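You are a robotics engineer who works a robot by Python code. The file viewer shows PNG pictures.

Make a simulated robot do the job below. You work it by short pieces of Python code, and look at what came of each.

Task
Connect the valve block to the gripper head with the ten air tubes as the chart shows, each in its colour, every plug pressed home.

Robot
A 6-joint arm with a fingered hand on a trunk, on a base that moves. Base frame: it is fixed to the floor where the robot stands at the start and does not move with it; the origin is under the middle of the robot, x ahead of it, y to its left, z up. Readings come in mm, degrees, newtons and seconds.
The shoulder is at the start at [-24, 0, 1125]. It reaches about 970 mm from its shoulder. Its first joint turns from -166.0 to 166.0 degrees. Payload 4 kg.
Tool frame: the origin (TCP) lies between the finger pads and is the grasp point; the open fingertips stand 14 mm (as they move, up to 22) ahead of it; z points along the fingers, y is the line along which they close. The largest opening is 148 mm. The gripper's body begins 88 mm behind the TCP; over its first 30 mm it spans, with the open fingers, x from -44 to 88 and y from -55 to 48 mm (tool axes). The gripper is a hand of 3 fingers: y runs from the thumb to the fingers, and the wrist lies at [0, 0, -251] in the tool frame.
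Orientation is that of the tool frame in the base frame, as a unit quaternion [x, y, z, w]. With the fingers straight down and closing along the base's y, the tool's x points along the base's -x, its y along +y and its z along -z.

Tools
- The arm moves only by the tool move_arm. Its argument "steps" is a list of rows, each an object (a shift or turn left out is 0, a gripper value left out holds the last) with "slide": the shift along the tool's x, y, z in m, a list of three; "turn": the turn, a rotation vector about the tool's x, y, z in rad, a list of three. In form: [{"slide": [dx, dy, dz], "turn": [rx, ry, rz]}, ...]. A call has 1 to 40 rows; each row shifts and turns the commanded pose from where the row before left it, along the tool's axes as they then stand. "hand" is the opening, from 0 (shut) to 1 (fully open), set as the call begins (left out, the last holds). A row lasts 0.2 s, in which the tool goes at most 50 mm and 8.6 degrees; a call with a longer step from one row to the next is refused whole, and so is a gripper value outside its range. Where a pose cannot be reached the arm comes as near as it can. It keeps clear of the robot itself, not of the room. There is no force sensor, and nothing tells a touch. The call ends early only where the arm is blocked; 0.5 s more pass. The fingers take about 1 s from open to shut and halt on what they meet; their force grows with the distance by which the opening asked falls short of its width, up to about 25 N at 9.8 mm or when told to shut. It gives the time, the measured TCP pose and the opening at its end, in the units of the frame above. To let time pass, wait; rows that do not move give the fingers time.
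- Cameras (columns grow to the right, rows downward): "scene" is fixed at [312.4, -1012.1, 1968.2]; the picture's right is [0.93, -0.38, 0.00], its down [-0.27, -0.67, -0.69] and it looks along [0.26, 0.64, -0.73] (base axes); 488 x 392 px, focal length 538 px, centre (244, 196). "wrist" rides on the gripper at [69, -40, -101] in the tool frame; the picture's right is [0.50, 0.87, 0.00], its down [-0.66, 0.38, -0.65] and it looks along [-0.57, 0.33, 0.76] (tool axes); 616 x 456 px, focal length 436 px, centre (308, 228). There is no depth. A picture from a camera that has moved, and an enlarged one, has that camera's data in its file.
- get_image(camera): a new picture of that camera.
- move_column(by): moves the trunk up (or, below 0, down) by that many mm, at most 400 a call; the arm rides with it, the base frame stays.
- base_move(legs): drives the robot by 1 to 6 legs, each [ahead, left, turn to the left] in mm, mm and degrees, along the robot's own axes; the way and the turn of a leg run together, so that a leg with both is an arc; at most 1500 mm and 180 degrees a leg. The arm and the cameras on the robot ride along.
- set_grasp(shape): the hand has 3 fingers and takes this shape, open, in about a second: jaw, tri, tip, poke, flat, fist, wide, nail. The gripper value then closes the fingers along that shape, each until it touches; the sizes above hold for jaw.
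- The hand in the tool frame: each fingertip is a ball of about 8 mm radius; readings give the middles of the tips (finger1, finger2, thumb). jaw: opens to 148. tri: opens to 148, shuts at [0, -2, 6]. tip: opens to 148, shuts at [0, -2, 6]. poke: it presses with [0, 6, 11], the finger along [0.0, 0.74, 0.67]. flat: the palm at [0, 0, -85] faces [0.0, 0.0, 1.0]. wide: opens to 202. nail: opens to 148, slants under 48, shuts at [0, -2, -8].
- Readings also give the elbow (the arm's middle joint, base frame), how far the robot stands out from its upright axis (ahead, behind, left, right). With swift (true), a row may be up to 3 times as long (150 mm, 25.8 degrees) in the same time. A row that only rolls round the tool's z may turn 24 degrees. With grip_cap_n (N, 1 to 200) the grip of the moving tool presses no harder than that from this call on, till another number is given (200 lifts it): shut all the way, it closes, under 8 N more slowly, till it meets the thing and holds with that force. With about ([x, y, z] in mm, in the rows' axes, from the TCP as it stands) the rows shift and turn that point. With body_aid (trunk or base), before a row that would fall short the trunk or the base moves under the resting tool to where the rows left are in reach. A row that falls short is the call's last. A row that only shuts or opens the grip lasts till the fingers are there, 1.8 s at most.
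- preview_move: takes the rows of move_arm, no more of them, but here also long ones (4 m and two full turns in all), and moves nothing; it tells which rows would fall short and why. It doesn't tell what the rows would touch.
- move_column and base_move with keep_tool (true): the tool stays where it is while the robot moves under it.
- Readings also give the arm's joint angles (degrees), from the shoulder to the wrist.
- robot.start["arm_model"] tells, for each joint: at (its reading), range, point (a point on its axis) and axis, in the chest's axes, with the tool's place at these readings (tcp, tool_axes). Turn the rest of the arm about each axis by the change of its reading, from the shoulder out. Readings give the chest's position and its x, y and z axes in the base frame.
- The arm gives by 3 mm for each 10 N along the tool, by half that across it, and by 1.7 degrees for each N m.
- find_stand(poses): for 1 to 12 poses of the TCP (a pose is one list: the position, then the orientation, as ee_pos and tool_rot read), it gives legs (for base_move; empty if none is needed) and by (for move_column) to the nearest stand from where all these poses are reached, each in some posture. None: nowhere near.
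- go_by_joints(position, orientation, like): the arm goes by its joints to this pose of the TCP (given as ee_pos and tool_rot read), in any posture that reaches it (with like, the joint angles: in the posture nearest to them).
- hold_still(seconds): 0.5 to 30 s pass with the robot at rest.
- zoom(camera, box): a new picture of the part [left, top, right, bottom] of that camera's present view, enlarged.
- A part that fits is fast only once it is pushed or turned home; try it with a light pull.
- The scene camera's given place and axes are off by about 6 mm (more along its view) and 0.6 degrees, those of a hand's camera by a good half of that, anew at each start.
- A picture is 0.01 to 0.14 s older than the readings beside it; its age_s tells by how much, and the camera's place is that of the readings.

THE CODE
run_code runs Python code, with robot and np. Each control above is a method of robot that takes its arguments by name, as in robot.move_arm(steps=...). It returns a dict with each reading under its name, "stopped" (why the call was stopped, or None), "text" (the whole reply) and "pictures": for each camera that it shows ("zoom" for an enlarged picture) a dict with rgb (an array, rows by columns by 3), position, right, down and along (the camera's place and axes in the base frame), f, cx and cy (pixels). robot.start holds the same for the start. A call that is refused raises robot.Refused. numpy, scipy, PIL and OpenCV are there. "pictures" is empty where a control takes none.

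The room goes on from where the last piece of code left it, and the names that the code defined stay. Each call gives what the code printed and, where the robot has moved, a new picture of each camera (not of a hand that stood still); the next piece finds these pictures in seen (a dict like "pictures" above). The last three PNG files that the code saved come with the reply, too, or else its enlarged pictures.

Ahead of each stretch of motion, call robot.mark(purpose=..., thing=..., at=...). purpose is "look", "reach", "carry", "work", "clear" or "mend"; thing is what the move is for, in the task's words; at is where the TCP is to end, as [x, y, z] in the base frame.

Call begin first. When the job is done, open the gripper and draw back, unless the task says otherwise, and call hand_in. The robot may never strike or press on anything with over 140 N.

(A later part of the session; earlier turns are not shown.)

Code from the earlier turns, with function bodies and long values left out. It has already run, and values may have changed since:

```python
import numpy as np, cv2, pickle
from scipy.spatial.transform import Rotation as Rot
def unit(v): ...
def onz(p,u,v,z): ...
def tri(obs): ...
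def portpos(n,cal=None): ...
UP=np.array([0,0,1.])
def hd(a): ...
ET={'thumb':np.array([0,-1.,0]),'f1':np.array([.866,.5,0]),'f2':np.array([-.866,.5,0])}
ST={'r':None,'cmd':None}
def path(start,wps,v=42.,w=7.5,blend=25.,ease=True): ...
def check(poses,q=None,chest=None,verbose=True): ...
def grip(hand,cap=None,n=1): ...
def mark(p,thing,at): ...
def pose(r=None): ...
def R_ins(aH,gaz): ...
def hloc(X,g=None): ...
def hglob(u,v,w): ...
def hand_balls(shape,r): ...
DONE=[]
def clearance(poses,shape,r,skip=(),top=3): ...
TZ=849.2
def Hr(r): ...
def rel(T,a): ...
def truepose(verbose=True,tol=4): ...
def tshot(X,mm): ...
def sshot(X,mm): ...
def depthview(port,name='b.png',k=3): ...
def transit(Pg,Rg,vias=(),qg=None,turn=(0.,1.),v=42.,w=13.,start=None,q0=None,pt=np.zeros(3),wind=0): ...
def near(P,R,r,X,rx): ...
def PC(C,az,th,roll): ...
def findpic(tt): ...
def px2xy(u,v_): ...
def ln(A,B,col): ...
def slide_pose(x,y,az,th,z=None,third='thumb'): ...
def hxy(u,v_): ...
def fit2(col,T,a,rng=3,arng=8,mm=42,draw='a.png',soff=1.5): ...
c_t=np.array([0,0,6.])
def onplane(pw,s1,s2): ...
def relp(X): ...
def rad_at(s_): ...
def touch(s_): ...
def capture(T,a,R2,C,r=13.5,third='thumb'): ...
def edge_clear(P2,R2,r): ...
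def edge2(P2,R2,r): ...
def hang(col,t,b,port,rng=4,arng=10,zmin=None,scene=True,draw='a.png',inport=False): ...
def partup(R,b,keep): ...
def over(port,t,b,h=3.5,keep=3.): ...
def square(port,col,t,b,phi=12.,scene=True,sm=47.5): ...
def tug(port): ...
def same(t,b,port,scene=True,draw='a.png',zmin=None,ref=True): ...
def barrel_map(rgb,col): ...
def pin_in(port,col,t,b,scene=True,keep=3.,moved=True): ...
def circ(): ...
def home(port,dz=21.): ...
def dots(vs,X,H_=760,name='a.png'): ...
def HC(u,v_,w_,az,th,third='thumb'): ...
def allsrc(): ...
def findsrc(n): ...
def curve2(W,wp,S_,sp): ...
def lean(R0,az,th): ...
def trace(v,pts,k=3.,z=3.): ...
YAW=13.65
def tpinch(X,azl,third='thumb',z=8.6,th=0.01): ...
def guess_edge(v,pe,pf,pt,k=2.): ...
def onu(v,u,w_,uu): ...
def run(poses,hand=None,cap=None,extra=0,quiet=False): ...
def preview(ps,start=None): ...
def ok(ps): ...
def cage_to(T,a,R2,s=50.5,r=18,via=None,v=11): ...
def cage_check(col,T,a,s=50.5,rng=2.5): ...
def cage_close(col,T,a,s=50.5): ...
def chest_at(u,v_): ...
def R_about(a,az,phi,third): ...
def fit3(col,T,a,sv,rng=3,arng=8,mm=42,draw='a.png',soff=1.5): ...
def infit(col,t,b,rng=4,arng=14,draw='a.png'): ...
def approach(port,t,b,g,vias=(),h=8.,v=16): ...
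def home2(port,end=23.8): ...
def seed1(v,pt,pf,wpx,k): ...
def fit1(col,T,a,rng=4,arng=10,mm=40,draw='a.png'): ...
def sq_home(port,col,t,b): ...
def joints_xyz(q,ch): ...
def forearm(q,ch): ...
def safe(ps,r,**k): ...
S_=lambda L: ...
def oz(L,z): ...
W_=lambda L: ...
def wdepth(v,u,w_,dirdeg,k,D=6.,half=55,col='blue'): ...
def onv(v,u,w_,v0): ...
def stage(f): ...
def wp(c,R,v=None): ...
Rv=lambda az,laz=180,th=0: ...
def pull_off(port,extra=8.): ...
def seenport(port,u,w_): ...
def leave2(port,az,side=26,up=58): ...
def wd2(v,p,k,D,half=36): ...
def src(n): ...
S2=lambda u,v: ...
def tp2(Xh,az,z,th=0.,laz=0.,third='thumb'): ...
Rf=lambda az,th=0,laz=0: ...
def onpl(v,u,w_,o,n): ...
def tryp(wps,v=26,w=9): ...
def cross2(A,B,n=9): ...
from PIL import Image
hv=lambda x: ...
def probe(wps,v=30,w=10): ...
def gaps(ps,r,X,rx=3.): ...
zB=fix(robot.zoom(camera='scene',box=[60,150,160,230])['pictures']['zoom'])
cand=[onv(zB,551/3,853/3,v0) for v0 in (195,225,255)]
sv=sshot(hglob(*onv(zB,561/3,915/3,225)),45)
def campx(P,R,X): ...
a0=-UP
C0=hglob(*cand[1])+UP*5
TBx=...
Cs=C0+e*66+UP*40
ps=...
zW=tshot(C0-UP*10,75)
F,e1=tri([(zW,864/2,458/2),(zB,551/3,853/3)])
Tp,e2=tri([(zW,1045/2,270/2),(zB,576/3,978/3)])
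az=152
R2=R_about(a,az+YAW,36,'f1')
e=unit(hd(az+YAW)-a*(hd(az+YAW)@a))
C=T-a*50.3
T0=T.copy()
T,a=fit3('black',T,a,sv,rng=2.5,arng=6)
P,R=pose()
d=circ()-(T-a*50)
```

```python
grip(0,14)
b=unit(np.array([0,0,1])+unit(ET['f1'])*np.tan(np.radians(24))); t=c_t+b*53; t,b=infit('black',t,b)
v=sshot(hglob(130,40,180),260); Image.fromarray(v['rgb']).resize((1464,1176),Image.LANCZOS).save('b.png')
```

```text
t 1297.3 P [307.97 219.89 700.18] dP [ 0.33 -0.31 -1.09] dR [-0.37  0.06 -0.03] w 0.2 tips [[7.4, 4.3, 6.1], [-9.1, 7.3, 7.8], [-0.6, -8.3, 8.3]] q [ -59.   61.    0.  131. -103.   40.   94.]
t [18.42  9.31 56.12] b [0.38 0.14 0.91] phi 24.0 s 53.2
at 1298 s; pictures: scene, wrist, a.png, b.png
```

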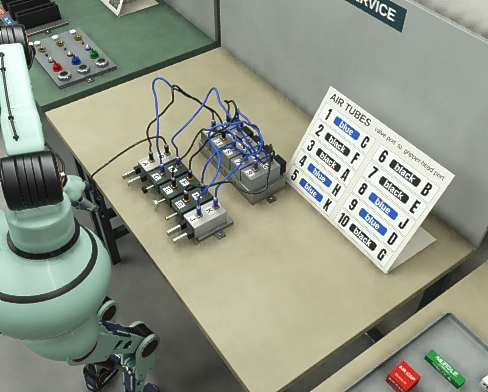

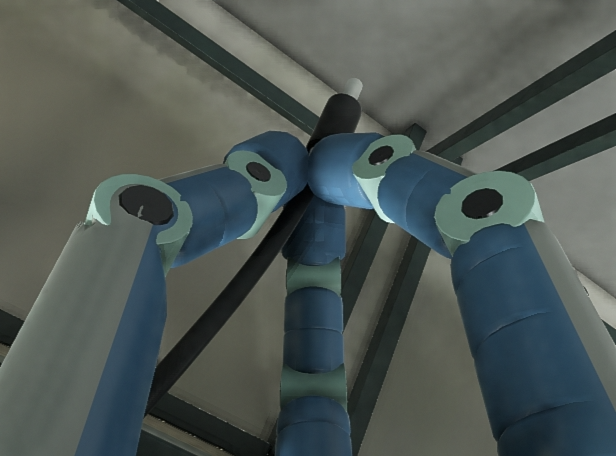

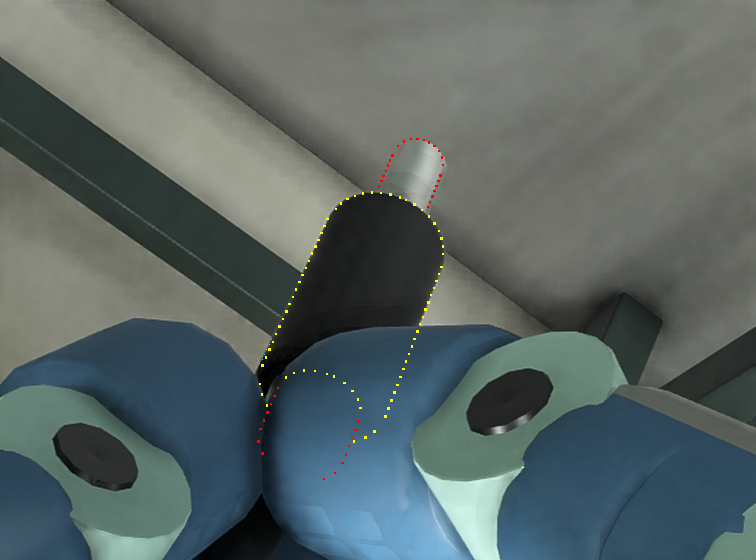

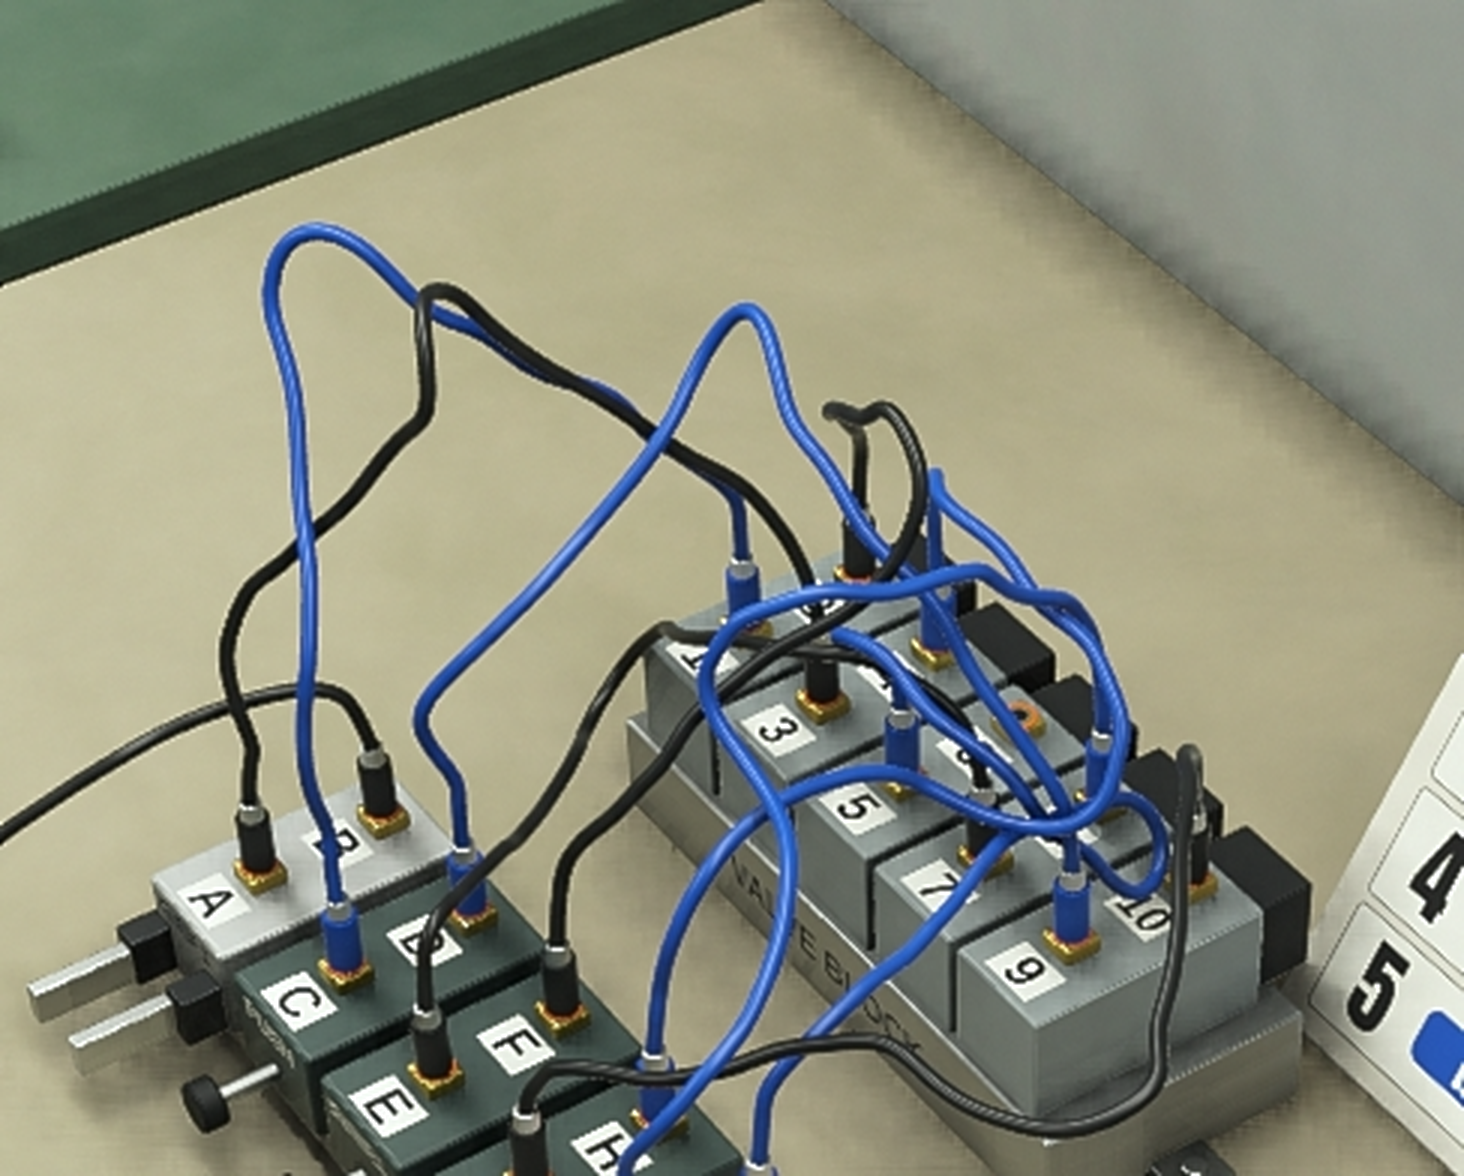

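```python
print('wall foot',hloc(onz(v,815/3,2/3,TZ)).round(),hloc(onz(v,1460/3,505/3,TZ)).round())
P,R=pose(); ST['cmd']=(P,R); print(np.degrees(np.linalg.norm(Rot.from_matrix(R.T@Rv(272,-22,33)).as_rotvec())))
wps=[wp((-222,278,-128),Rv(272,-25,30)),wp((-240,335,-10),Rv(272,-25,18)),wp((-215,380,95),Rv(266,-25,6)),wp((-120,385,220),Rv(245)),wp((0,350,325),Rv(212)),wp((130,275,365),Rv(178)),wp((235,170,360),Rv(150)),wp((280,70,335),Rv(136))]
ps=probe(wps,v=32,w=9); print(len(ps),clearance(ps,'jaw',10,skip=('B',))); check(ps)
print([round(np.linalg.norm(p[0]+p[1]@c_t-portpos('B')-UP*31)) for p in ps[::3]])
def wall(ps,r=10):
    B=hand_balls('jaw',r); C=np.array([b[1] for b in B]); rad=np.array([b[2] for b in B]); return round(max((hloc(p[0]+C@p[1].T)[:,0]+rad).max() for p in ps))
print(wall(ps),wall([(portpos('6')+UP*9-R_ins(b,195+YAW)@t,R_ins(b,195+YAW))]))
```

```text
wall foot [525. 584.   0.] [529.  96.   0.]
1.9082187628302372
ok [ 12.  45.   0.  26.   2. 103.  50.] every row is in reach
fingertips at the 
34 [('table', (23.6, 'f22', 3)), ('bar', (152.7, 'palm', 0)), ('carrier', (177.1, 'palm', 0))]
rows 34 ik err 0.03 end [ 12.  45.   0.  26.   2. 103.  50.] min [ -65.   10.    0.   26. -103.   30.   -2.] max [ 12.  61.   0. 131.   2. 103.  94.] step 11.0
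[351, 356, 350, 346, 324, 315, 312, 312, 321, 325, 340, 353]
348 396
at 1298 s; pictures: scene, wrist
```

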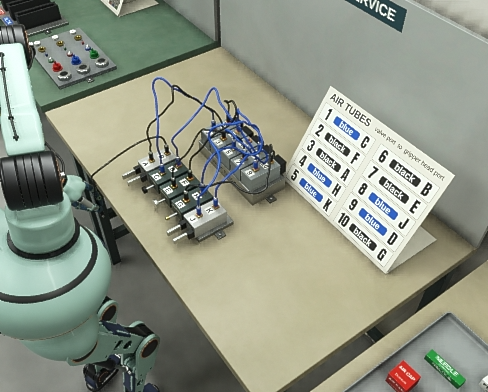

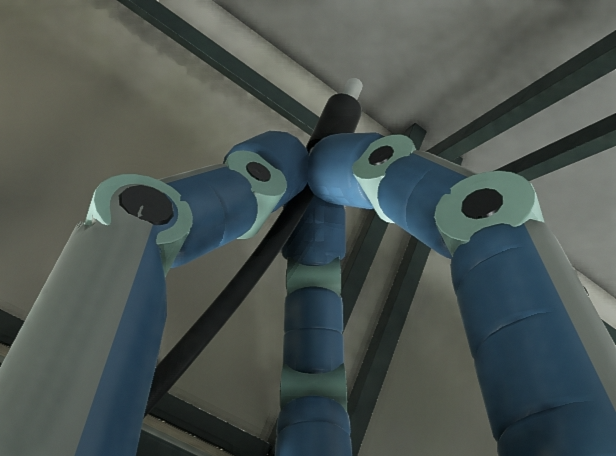

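```python
wps=[wp((-222,278,-128),Rv(272,-25,30)),wp((-240,335,-10),Rv(272,-25,18)),wp((-215,380,95),Rv(266,-25,6)),wp((-120,385,220),Rv(245)),wp((0,350,325),Rv(212)),wp((130,275,360),Rv(178)),wp((240,165,350),Rv(150))]
ps=path(ST['cmd'],wps,v=32,w=9); safe(ps,10,skip=('B',)); ok(ps)
mark('carry',ST['thing'],ps[-1][0]); run(ps,extra=2)
v=sshot(hglob(140,90,230),290); Image.fromarray(v['rgb']).resize((1464,1176),Image.LANCZOS).save('b.png')
```

```text
[('table', (23.6, 'f22', 3)), ('bar', (152.6, 'palm', 0)), ('carrier', (176.9, 'palm', 0)), ('plate', (177.0, 'palm', 0))]
t 1304.6 P [ 738.4   233.81 1208.03] dP [-2.93 -2.93  2.83] dR [ 0.28 -0.03 -0.16] w 0.2 tips [[6.5, 2.8, 6.0], [-8.2, 6.3, 7.9], [-0.6, -8.3, 8.3]] q [ 2. 36.  0. 40.  0. 97. 45.]
at 1305 s; pictures: scene, wrist, b.png
```

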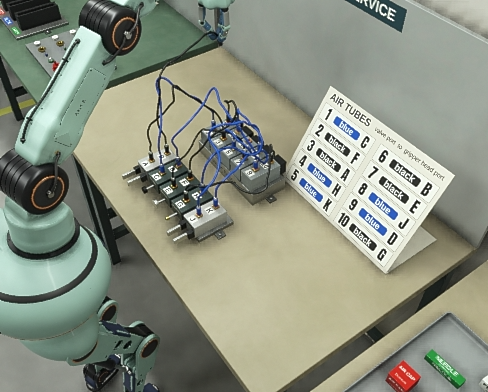

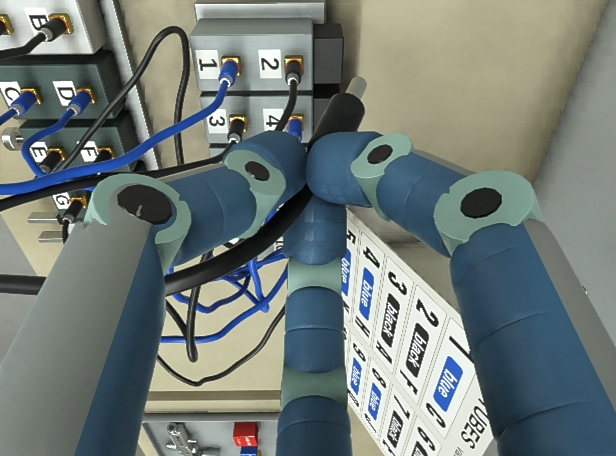

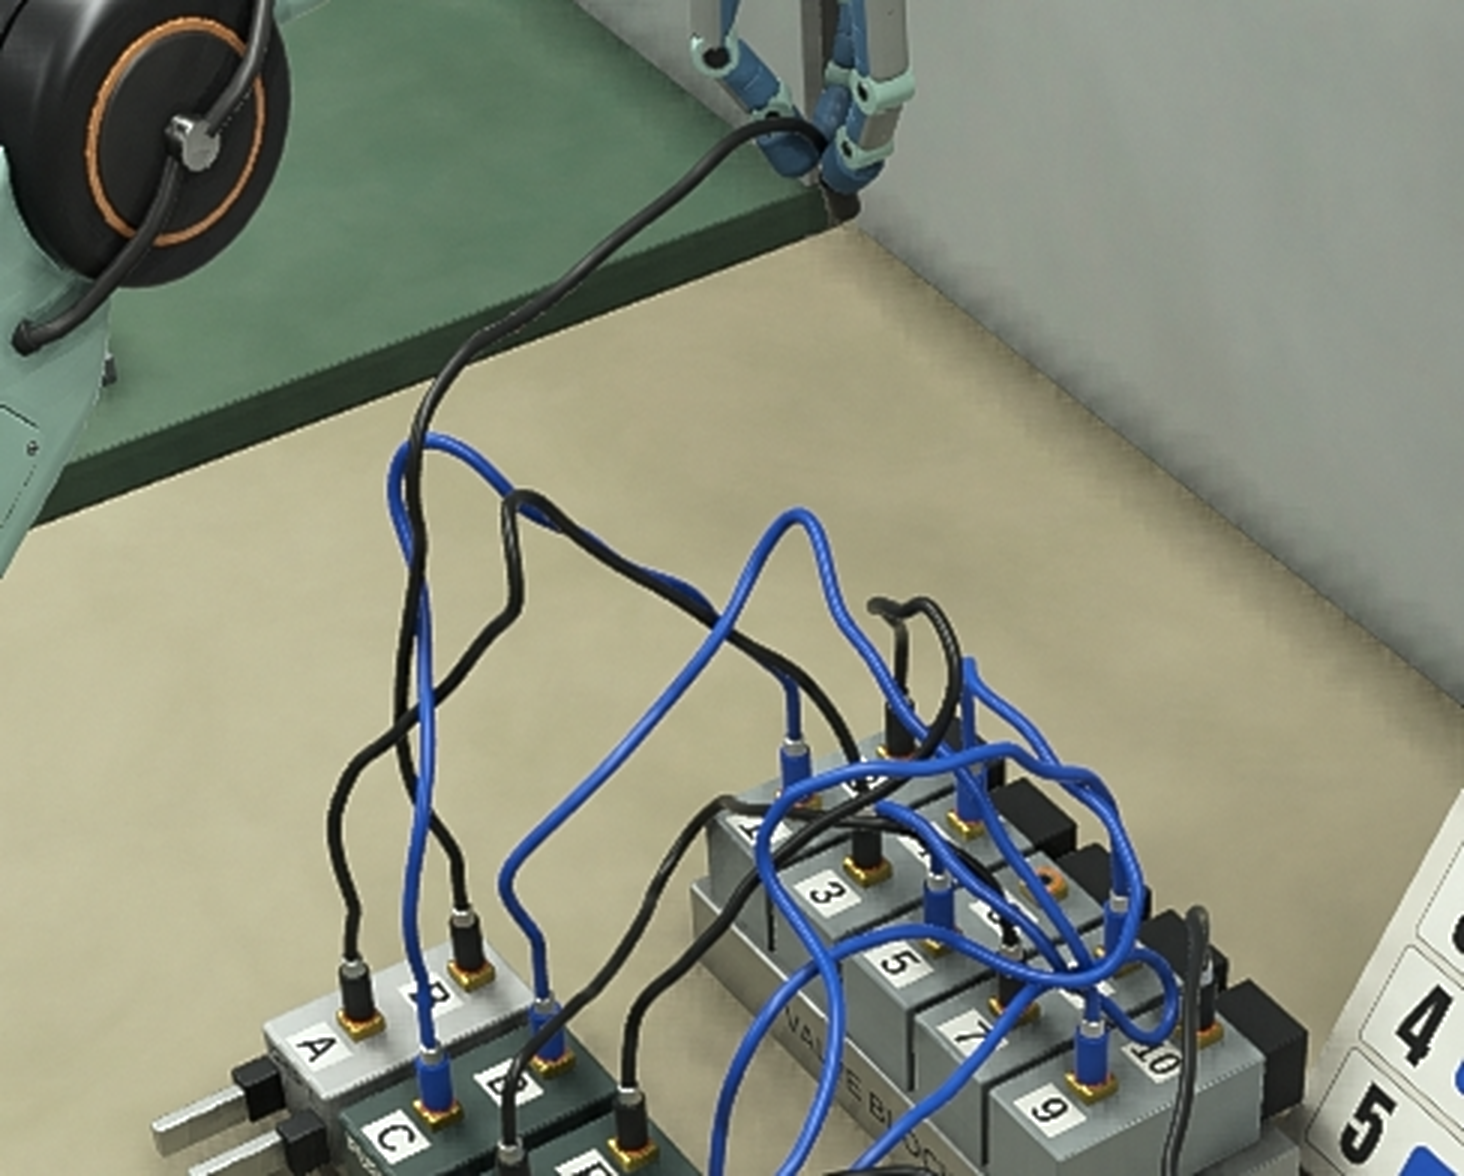

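```python
P,R=pose(); ST['cmd']=(P,R)
wps=[wp((282,85,315),Rv(141)),wp((294,18,255),Rv(137,197,8))]
ps=path(ST['cmd'],wps,v=20,w=9); safe(ps,10,skip=('B',)); ok(ps); check(ps)
mark('carry',ST['thing'],ps[-1][0]); run(ps,extra=2)
t,b=infit('black',t,b); P,R=truepose(); T,a=fit2('black',P+R@t,R@b,rng=4,arng=12); t=R.T@(T-P); b=R.T@a; print(t,b,np.degrees(np.arccos(b[2])),(T-circ())@a)
v=sshot(hglob(160,60,210),270); Image.fromarray(v['rgb']).resize((1464,1176),Image.LANCZOS).save('b.png')
```

```text
[('plug4', (123.3, 'th0', 10)), ('plug8', (135.2, 'f20', 10)), ('plug2', (141.2, 'th0', 10)), ('chart', (146.9, 'f22', 10))]
Traceback (most recent call last):
  File "code702", line 3, in <module>
    ps=path(ST['cmd'],wps,v=20,w=9); safe(ps,10,skip=('B',)); ok(ps); check(ps)
                                                              ~~^^^^
  File "code369", line 3, in ok
    if not s_.startswith('every row'): raise RuntimeError(s_.split('\n')[0])
                                       ^^^^^^^^^^^^^^^^^^^^^^^^^^^^^^^^^^^^^
RuntimeError: would fall short: row 9, 10 (row 9: the arm is stretched; short by 5.0 mm and 0.0 degrees; no clear posture reaches the last pose from here; it does with the base 100.0 mm ahead and 0.0 to the left; it does with the tool turned by [4.0, -14.0, 1.0] degrees about the base axes; with body_aid the robot looks for a place from which the rows are in reach)
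at 1305 s; pictures: scene, wrist
```

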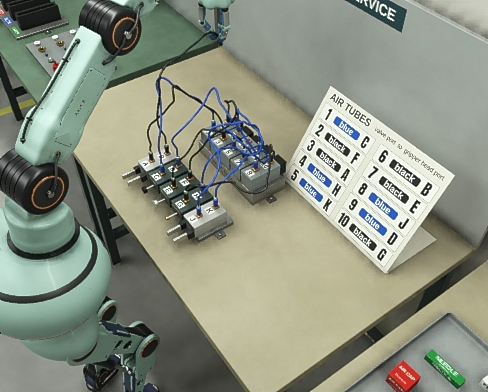

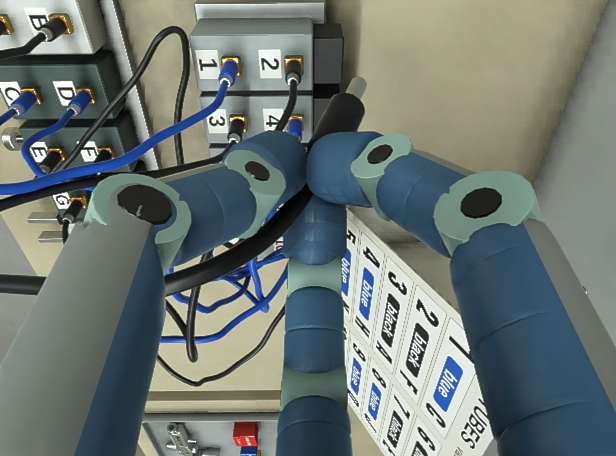

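```python
P,R=pose(); ST['cmd']=(P,R)
wps=[wp((278,85,312),Rv(141)),wp((290,18,250),Rv(137,197,2))]
ps=path(ST['cmd'],wps,v=20,w=9); safe(ps,10,skip=('B',)); ok(ps); check(ps)
mark('carry',ST['thing'],ps[-1][0]); run(ps,extra=2)
t,b=infit('black',t,b); P,R=truepose(); T,a=fit2('black',P+R@t,R@b,rng=4,arng=12); t=R.T@(T-P); b=R.T@a; print(t,b,np.degrees(np.arccos(b[2])),(T-circ())@a)
v=sshot(hglob(160,60,210),270); Image.fromarray(v['rgb']).resize((1464,1176),Image.LANCZOS).save('b.png')
```

```text
[('plug4', (116.5, 'th0', 10)), ('plug8', (128.8, 'f20', 10)), ('plug2', (135.3, 'th0', 10)), ('plug3', (145.1, 'th0', 10))]
rows 11 ik err 0.07 end [16. 44.  0. 41.  2. 89. 44.] min [ 2. 36.  0. 37.  0. 89. 44.] max [16. 44.  0. 41.  2. 97. 46.] step 2.0
t 1307.3 P [ 827.51  107.82 1102.48] dP [ 2.71  2.02 -2.72] dR [-0.29  0.19  0.18] w 0.2 tips [[6.5, 2.8, 6.0], [-8.2, 6.3, 7.9], [-0.6, -8.3, 8.3]] q [16. 45.  0. 39.  1. 90. 44.]
t [19.25 12.39 55.09] b [0.41 0.21 0.89] phi 27.2 s 53.4
no ports seen
refined [ 845.95  117.22 1046.05] (33.9, -64.6) n 186 inl 159 med 0.045 off [-0.42 -2.01] sd [0.05 0.27 0.58]
tip H [313.5  24.2 196.8] (33.9, -64.6) s50 [293.4  16.8 242. ]
f1: s 51.2 lat 2.9 up 9.1 z 247.0 | f2: s 54.9 lat -6.9 up -2.0 z 245.6 | th: s 54.4 lat 9.6 up -2.0 z 245.2 r [ 7.1 10.3  8.3] tz [6.  7.9 8.3]
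[19.23 12.53 55.55] [0.41 0.21 0.89] 27.702093764107957 53.76277362631605
at 1307 s; pictures: scene, wrist, a.png, b.png
```

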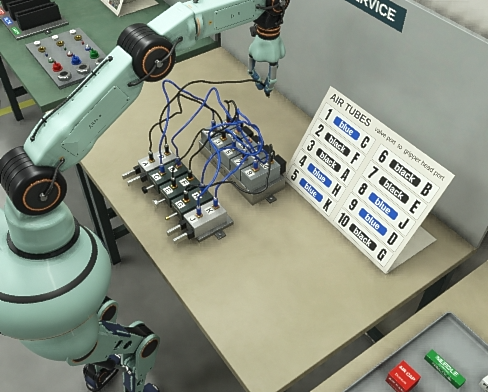

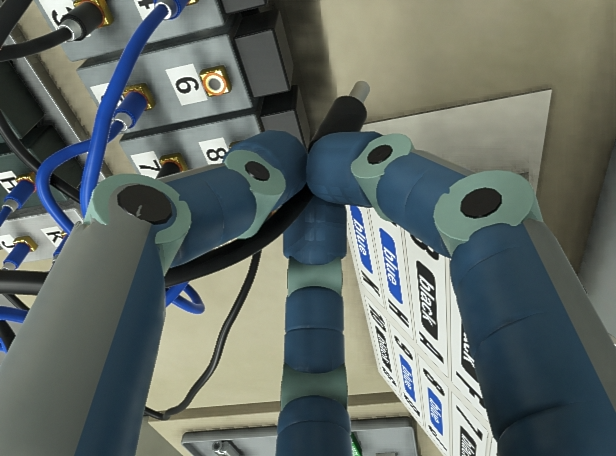

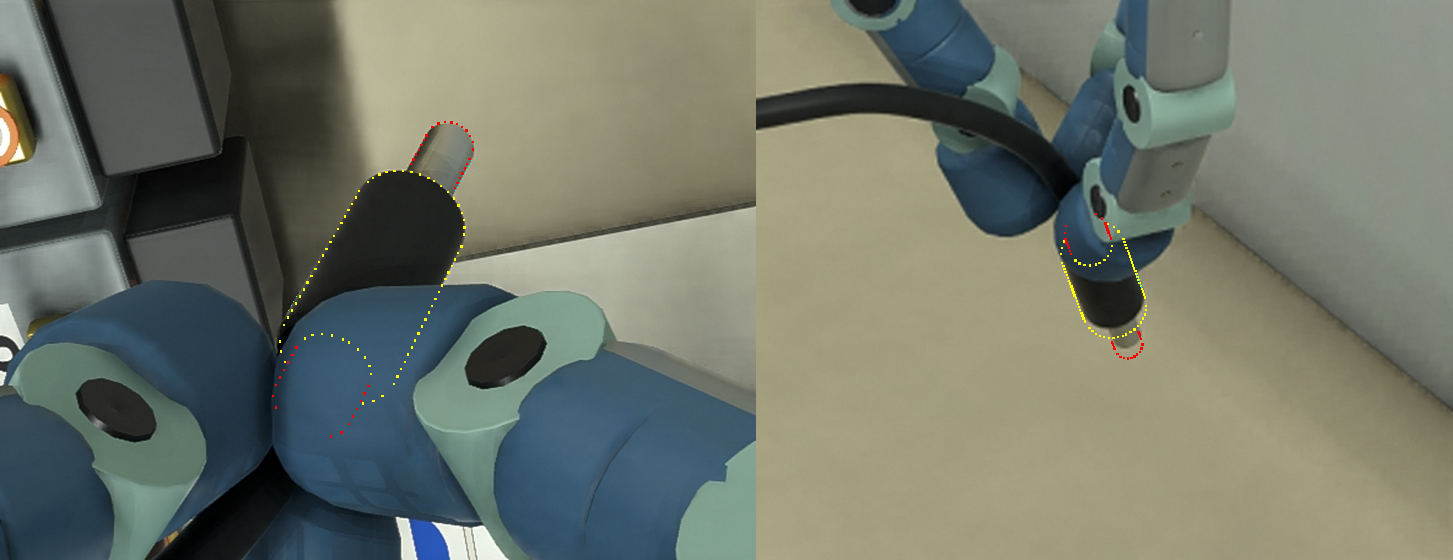

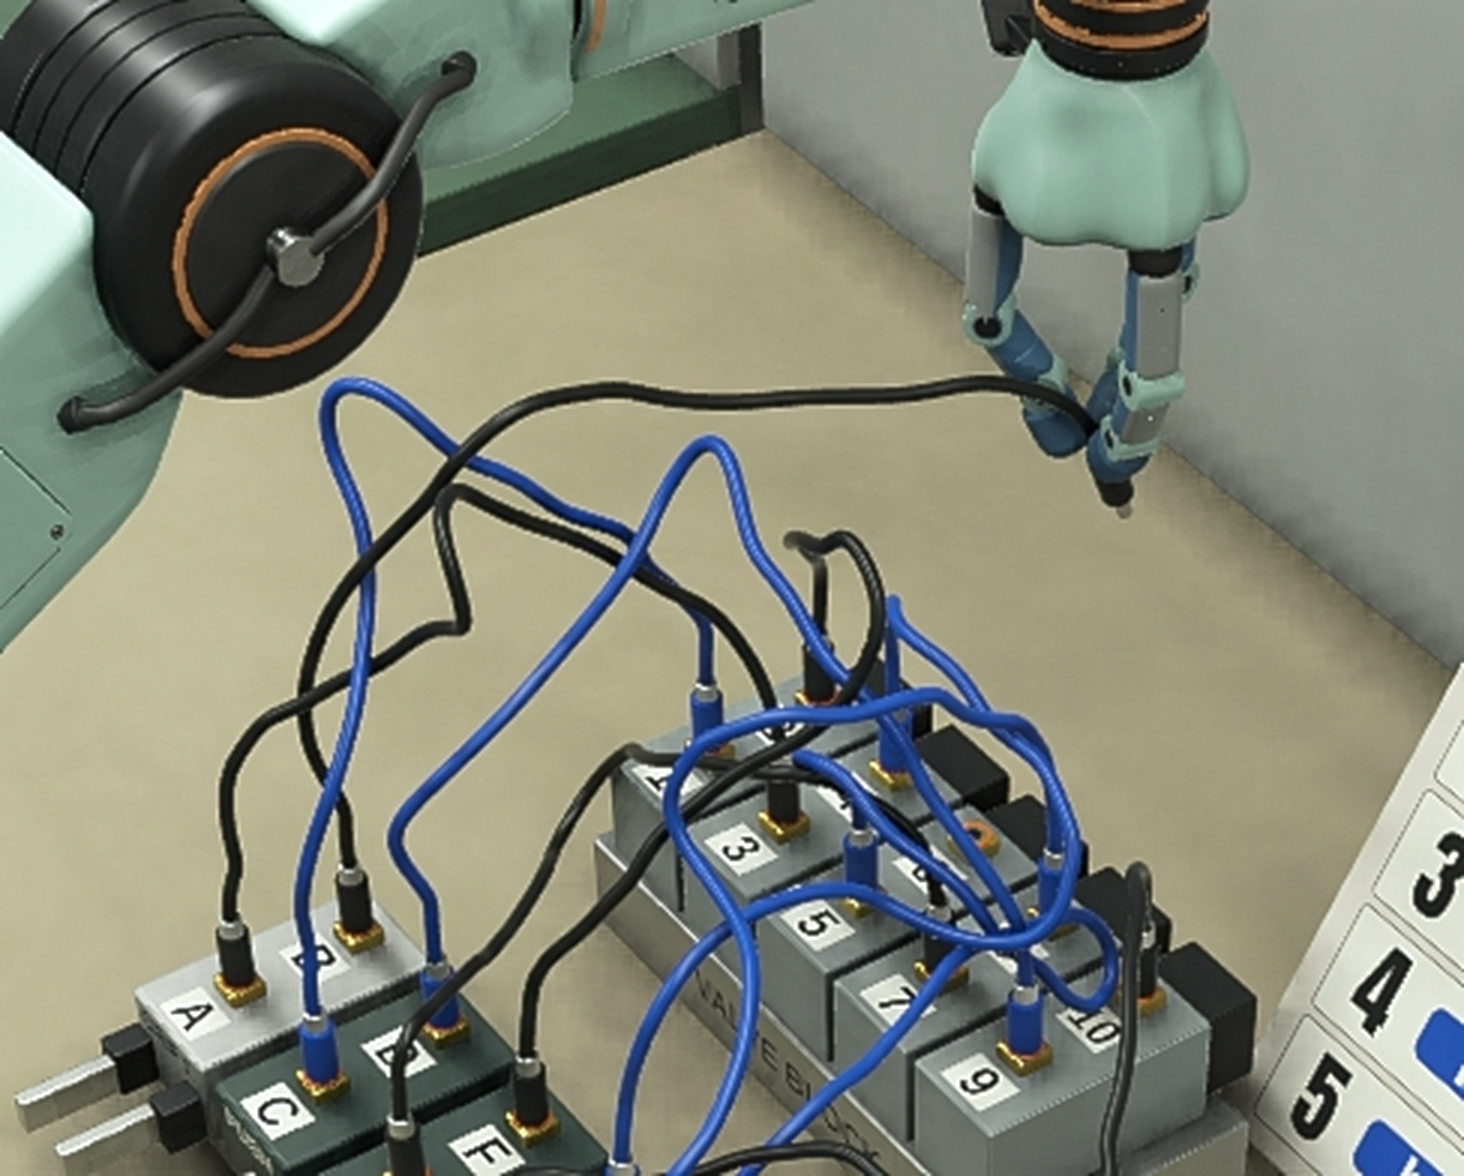

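```python
approach('6',t,b,197+YAW,[hglob(276,10,152),hglob(243,2,122)],h=9,v=16)
t,b=hang('black',t,b,'6')
v=sshot(hglob(160,60,190),270); Image.fromarray(v['rgb']).resize((1464,1176),Image.LANCZOS).save('b.png')
```

```text
transit rows 11 roll 3.0 end [ 14.  59.   0.  29.  -5. 111.  48.] min [14. 45.  0. 29. -5. 90. 44.] max [ 16.  59.   0.  39.   1. 111.  48.] step 3.0
[('plug4', (37.0, 'th0', 10)), ('plug8', (40.0, 'f20', 10)), ('plug5', (43.1, 'th0', 10)), ('fit6', (48.3, 'f10', 10))]
t 1309.8 P [ 772.24   77.77 1019.54] dP [ 1.98 -0.33  0.31] dR [ 0.02 -0.32 -0.08] w 0.2 tips [[6.5, 2.8, 6.0], [-8.2, 6.3, 7.9], [-0.6, -8.3, 8.3]] q [ 14.  60.   0.  29.  -5. 111.  48.]
refined [769.12  73.94 961.44] (-116.0, -89.3) n 215 inl 146 med 0.07 off [-0.05 -0.03] sd [0.08 0.18 0.21]
t [19.49 11.64 53.71] b [0.4  0.21 0.89] phi 26.9 tip-port [ 2.43  0.84 11.  ] lean [-0.29 -0.59]
at 1310 s; pictures: scene, wrist, a.png, b.png
```

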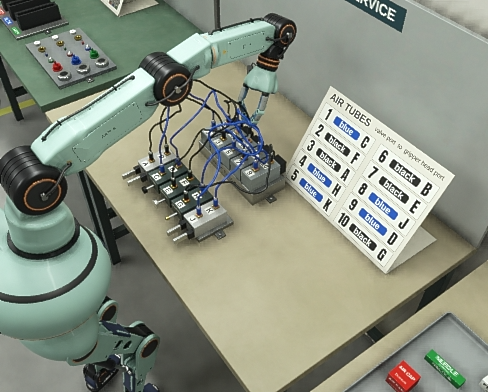

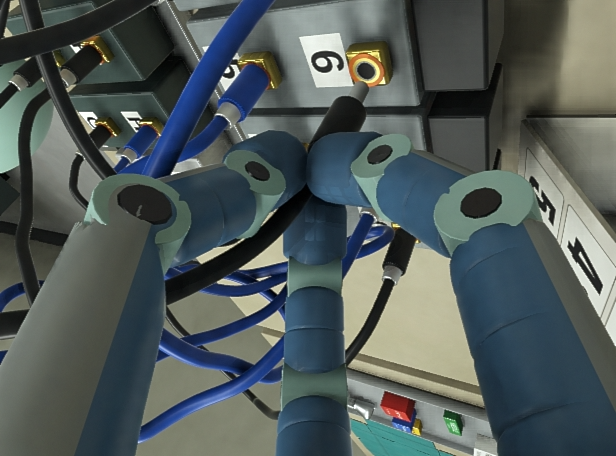

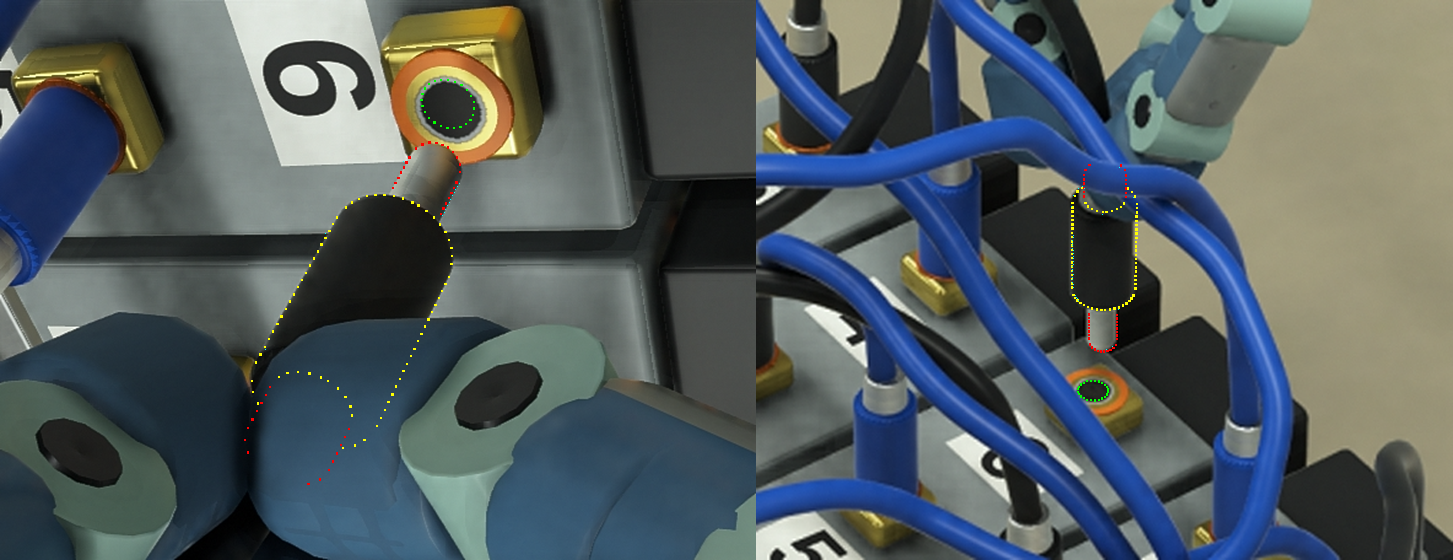

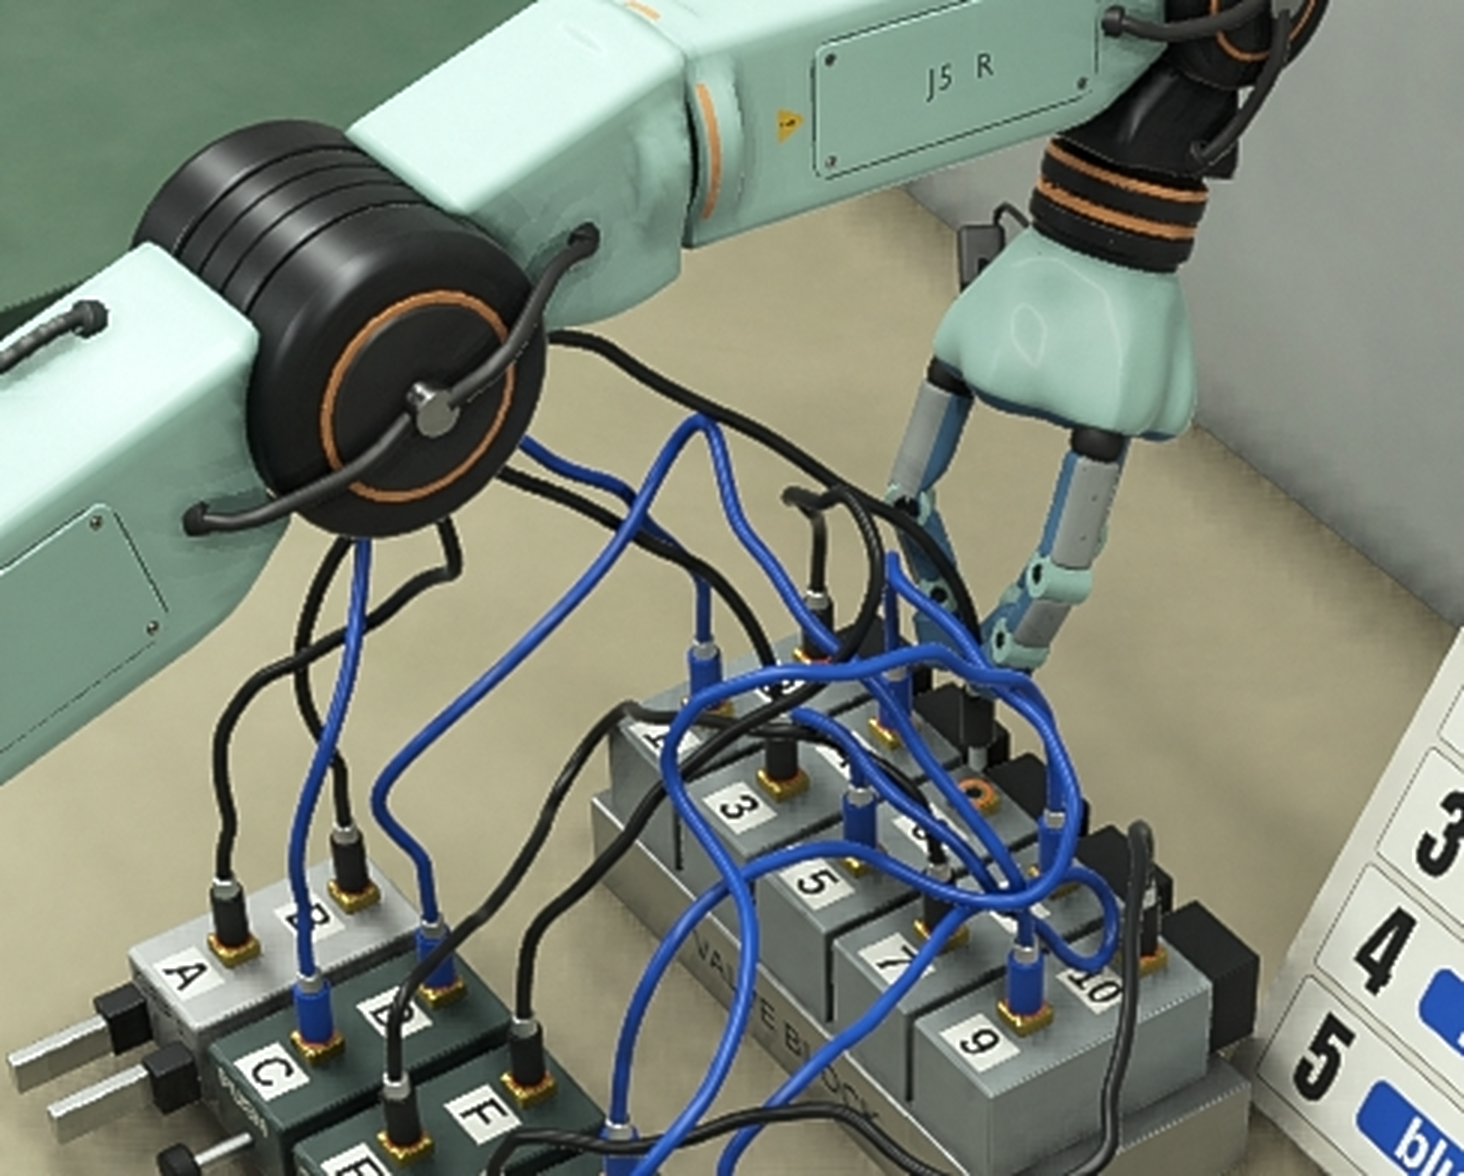

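```python
t,b=pin_in('6','black',t,b,moved=False)
```

```text
moved [ 0.    0.15 -0.27] phi 27.0 tip-port [-1.93 -0.44  1.8 ] lean [ 0.06 -0.99]
refined [766.64  74.03 946.1 ] (94.1, -88.8) n 181 inl 133 med 0.063 off [ 0.46 -0.02] sd [0.08 0.17 0.21]
t [19.24 11.07 53.73] b [0.43 0.2  0.88] phi 28.0 tip-port [-0.05  0.92 -4.33] lean [-0.08  1.18]
at 1311 s; pictures: scene, wrist, a.png
```

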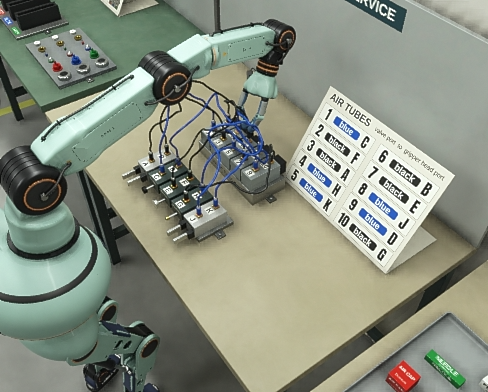

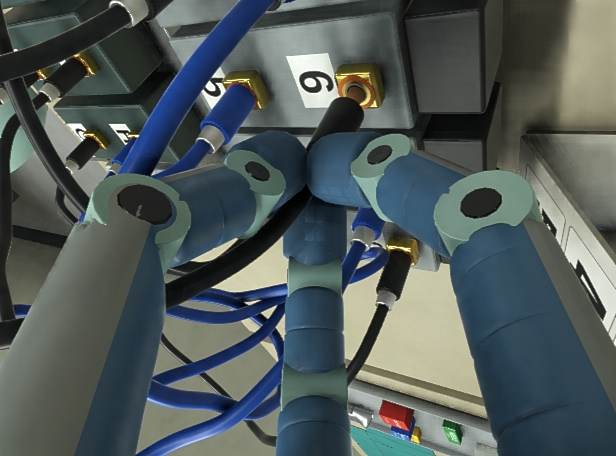

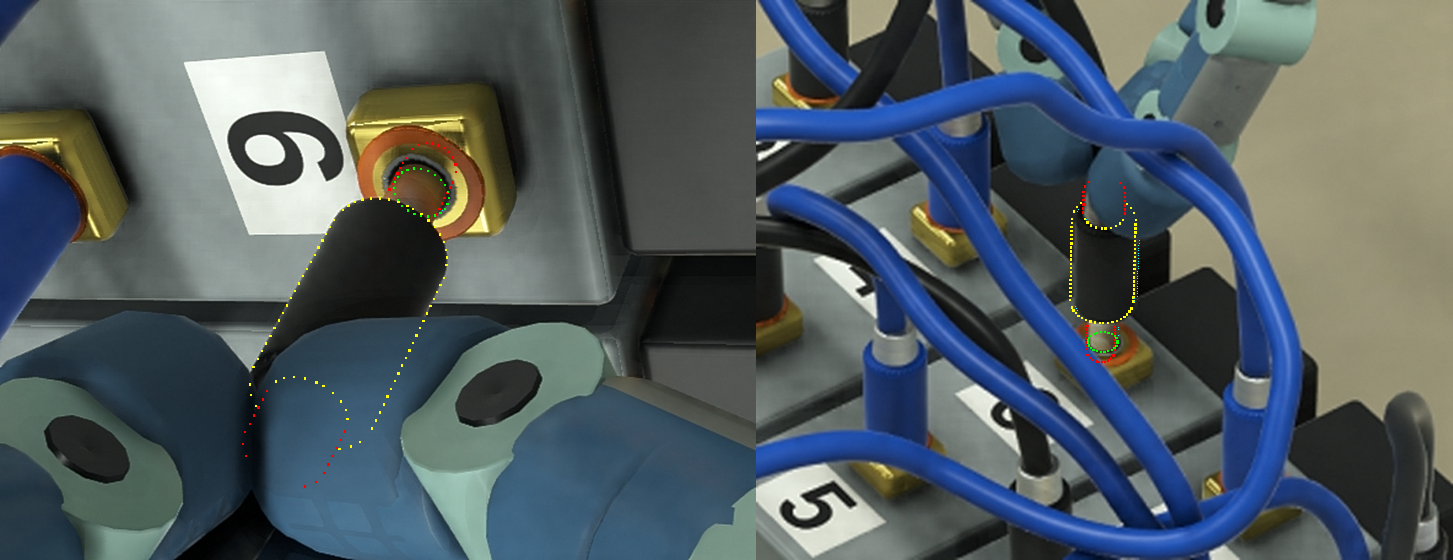

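```python
t,b=square('6','black',t,b,phi=12); print(circ()-portpos('6'),ST['r']['fingertips'])
```

```text
refined [766.25  70.01 942.41] (-98.5, -79.3) n 159 inl 104 med 0.089 off [ 0.05 -0.14] sd [0.05 0.17 0.25]
t [ 5.62  7.8  57.64] b [0.02 0.16 0.99] phi 9.5 tip-port [-0.44 -3.1  -8.03] lean [ -1.56 -10.49]
[-1.39  0.88 43.32] [[6.5, 3.4, 5.3], [-8.0, 5.9, 7.8], [-0.6, -8.3, 8.3]]
at 1313 s; pictures: scene, wrist, a.png
```

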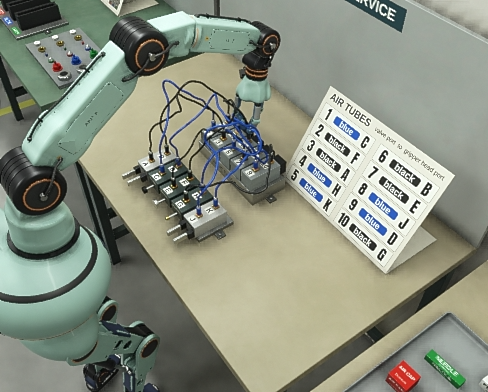

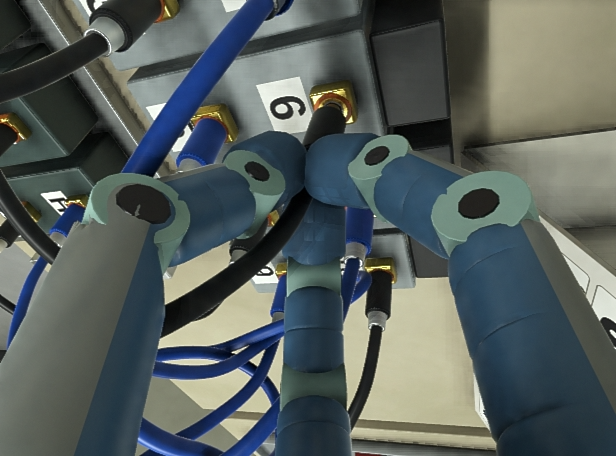

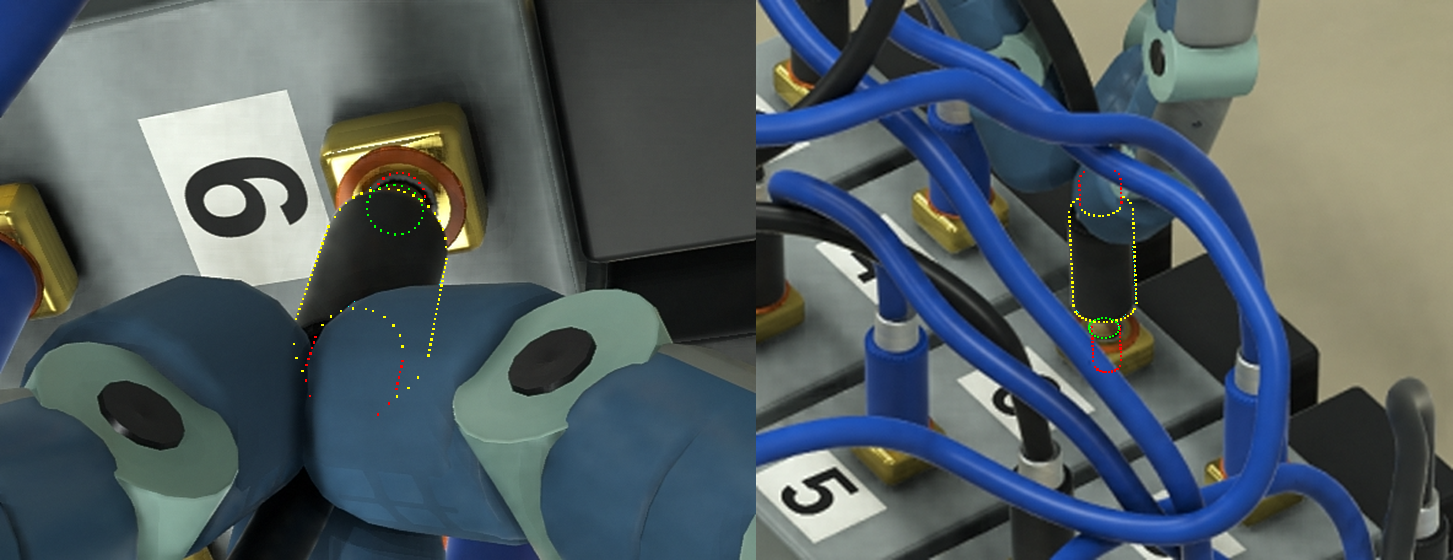

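```python
home2('6',end=24.0)
```

```text
top [-1.39  0.88 43.32]
t 1314.5 P [768.67  75.4  990.42] dP [0.77 0.1  9.2 ] dR [ 0.01 -0.29  0.12] w 0.2 tips [[6.5, 3.4, 5.3], [-8.4, 6.4, 8.3], [0.2, -9.4, 7.0]] q [16. 43.  0. 64. -2. 77. 48.]
[-0.07  0.43 33.54]
at 1315 s; pictures: scene, wrist, b.png
```

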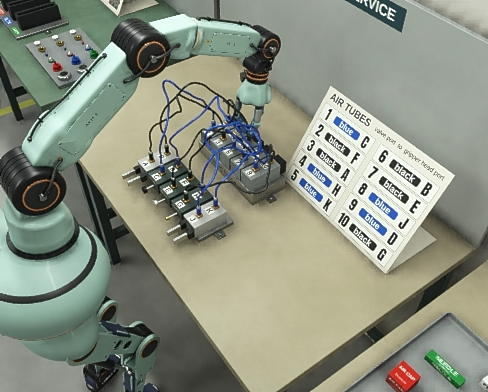

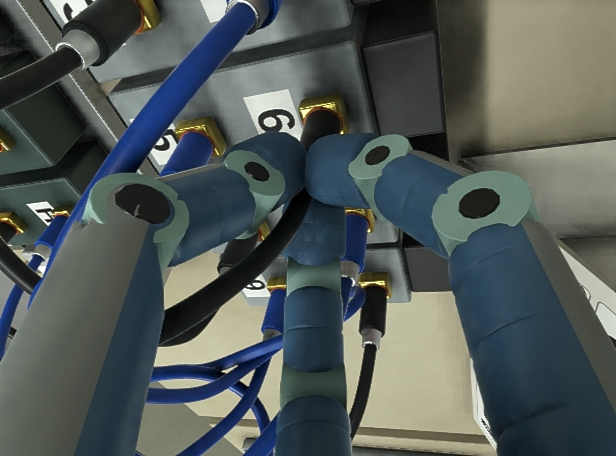

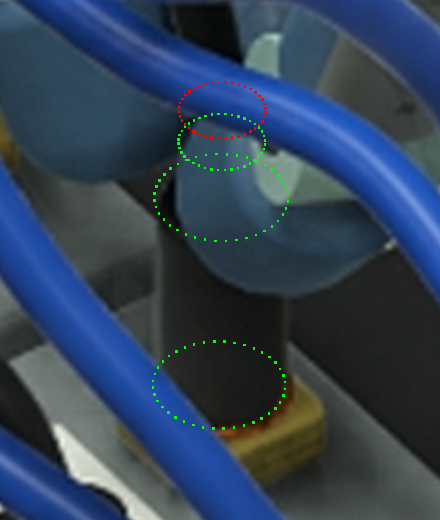

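```python
pull_off('6',extra=9.5)
```

```text
t 1315.8 P [768.02  76.6  996.26] dP [ 0.12  1.3  -3.66] dR [-0.02 -0.02 -0.03] w 0.2 tips [[5.9, 1.4, 5.9], [-8.4, 6.4, 8.3], [-0.3, -8.5, 8.0]] q [16. 42.  0. 64. -2. 78. 48.]
at 1316 s; pictures: scene, wrist, b.png
```

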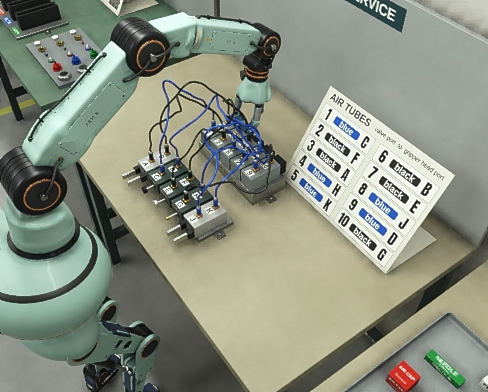

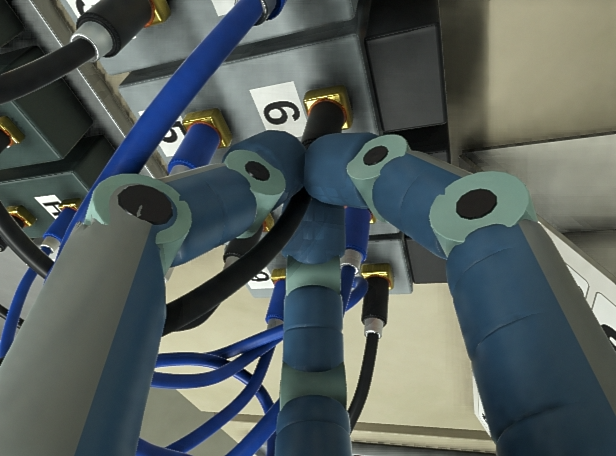

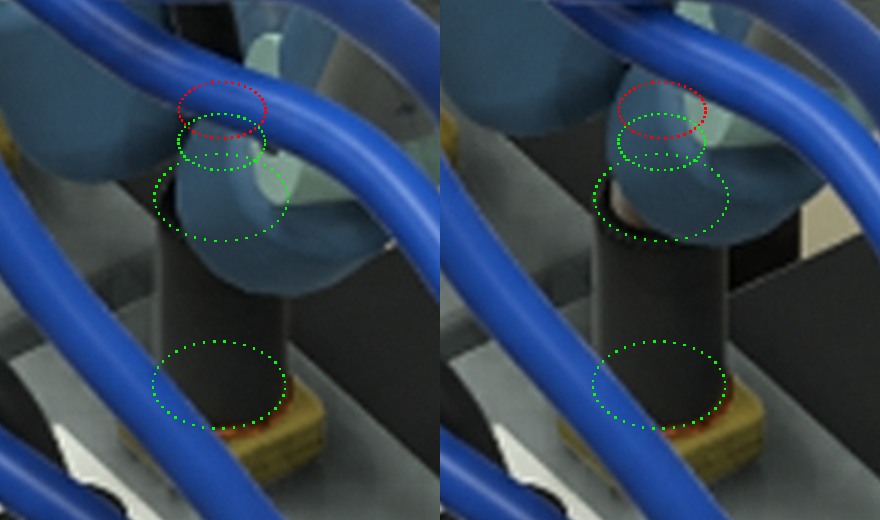

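```python
DONE.append('6'); leave2('6',10,side=44,up=62)
v=sshot(hglob(160,60,190),270); Image.fromarray(v['rgb']).resize((1464,1176),Image.LANCZOS).save('a.png'); depthview('6');
```

```text
[('plug8', (23.4, 'f20', 0)), ('plug4', (24.8, 'th0', 0)), ('plug5', (35.0, 'th0', 0)), ('plug3', (41.3, 'th0', 0))]
t 1317.3 P [ 809.04   94.07 1061.75] dP [ 0.83  1.11 -0.17] dR [ 0.08 -0.22 -0.09] w 26.2 tips [[18.8, 10.1, 5.8], [-19.1, 11.3, 6.1], [0.2, -21.2, 5.9]] q [15. 51.  0. 37. -2. 97. 48.]
at 1317 s; pictures: scene, wrist, a.png, b.png
```

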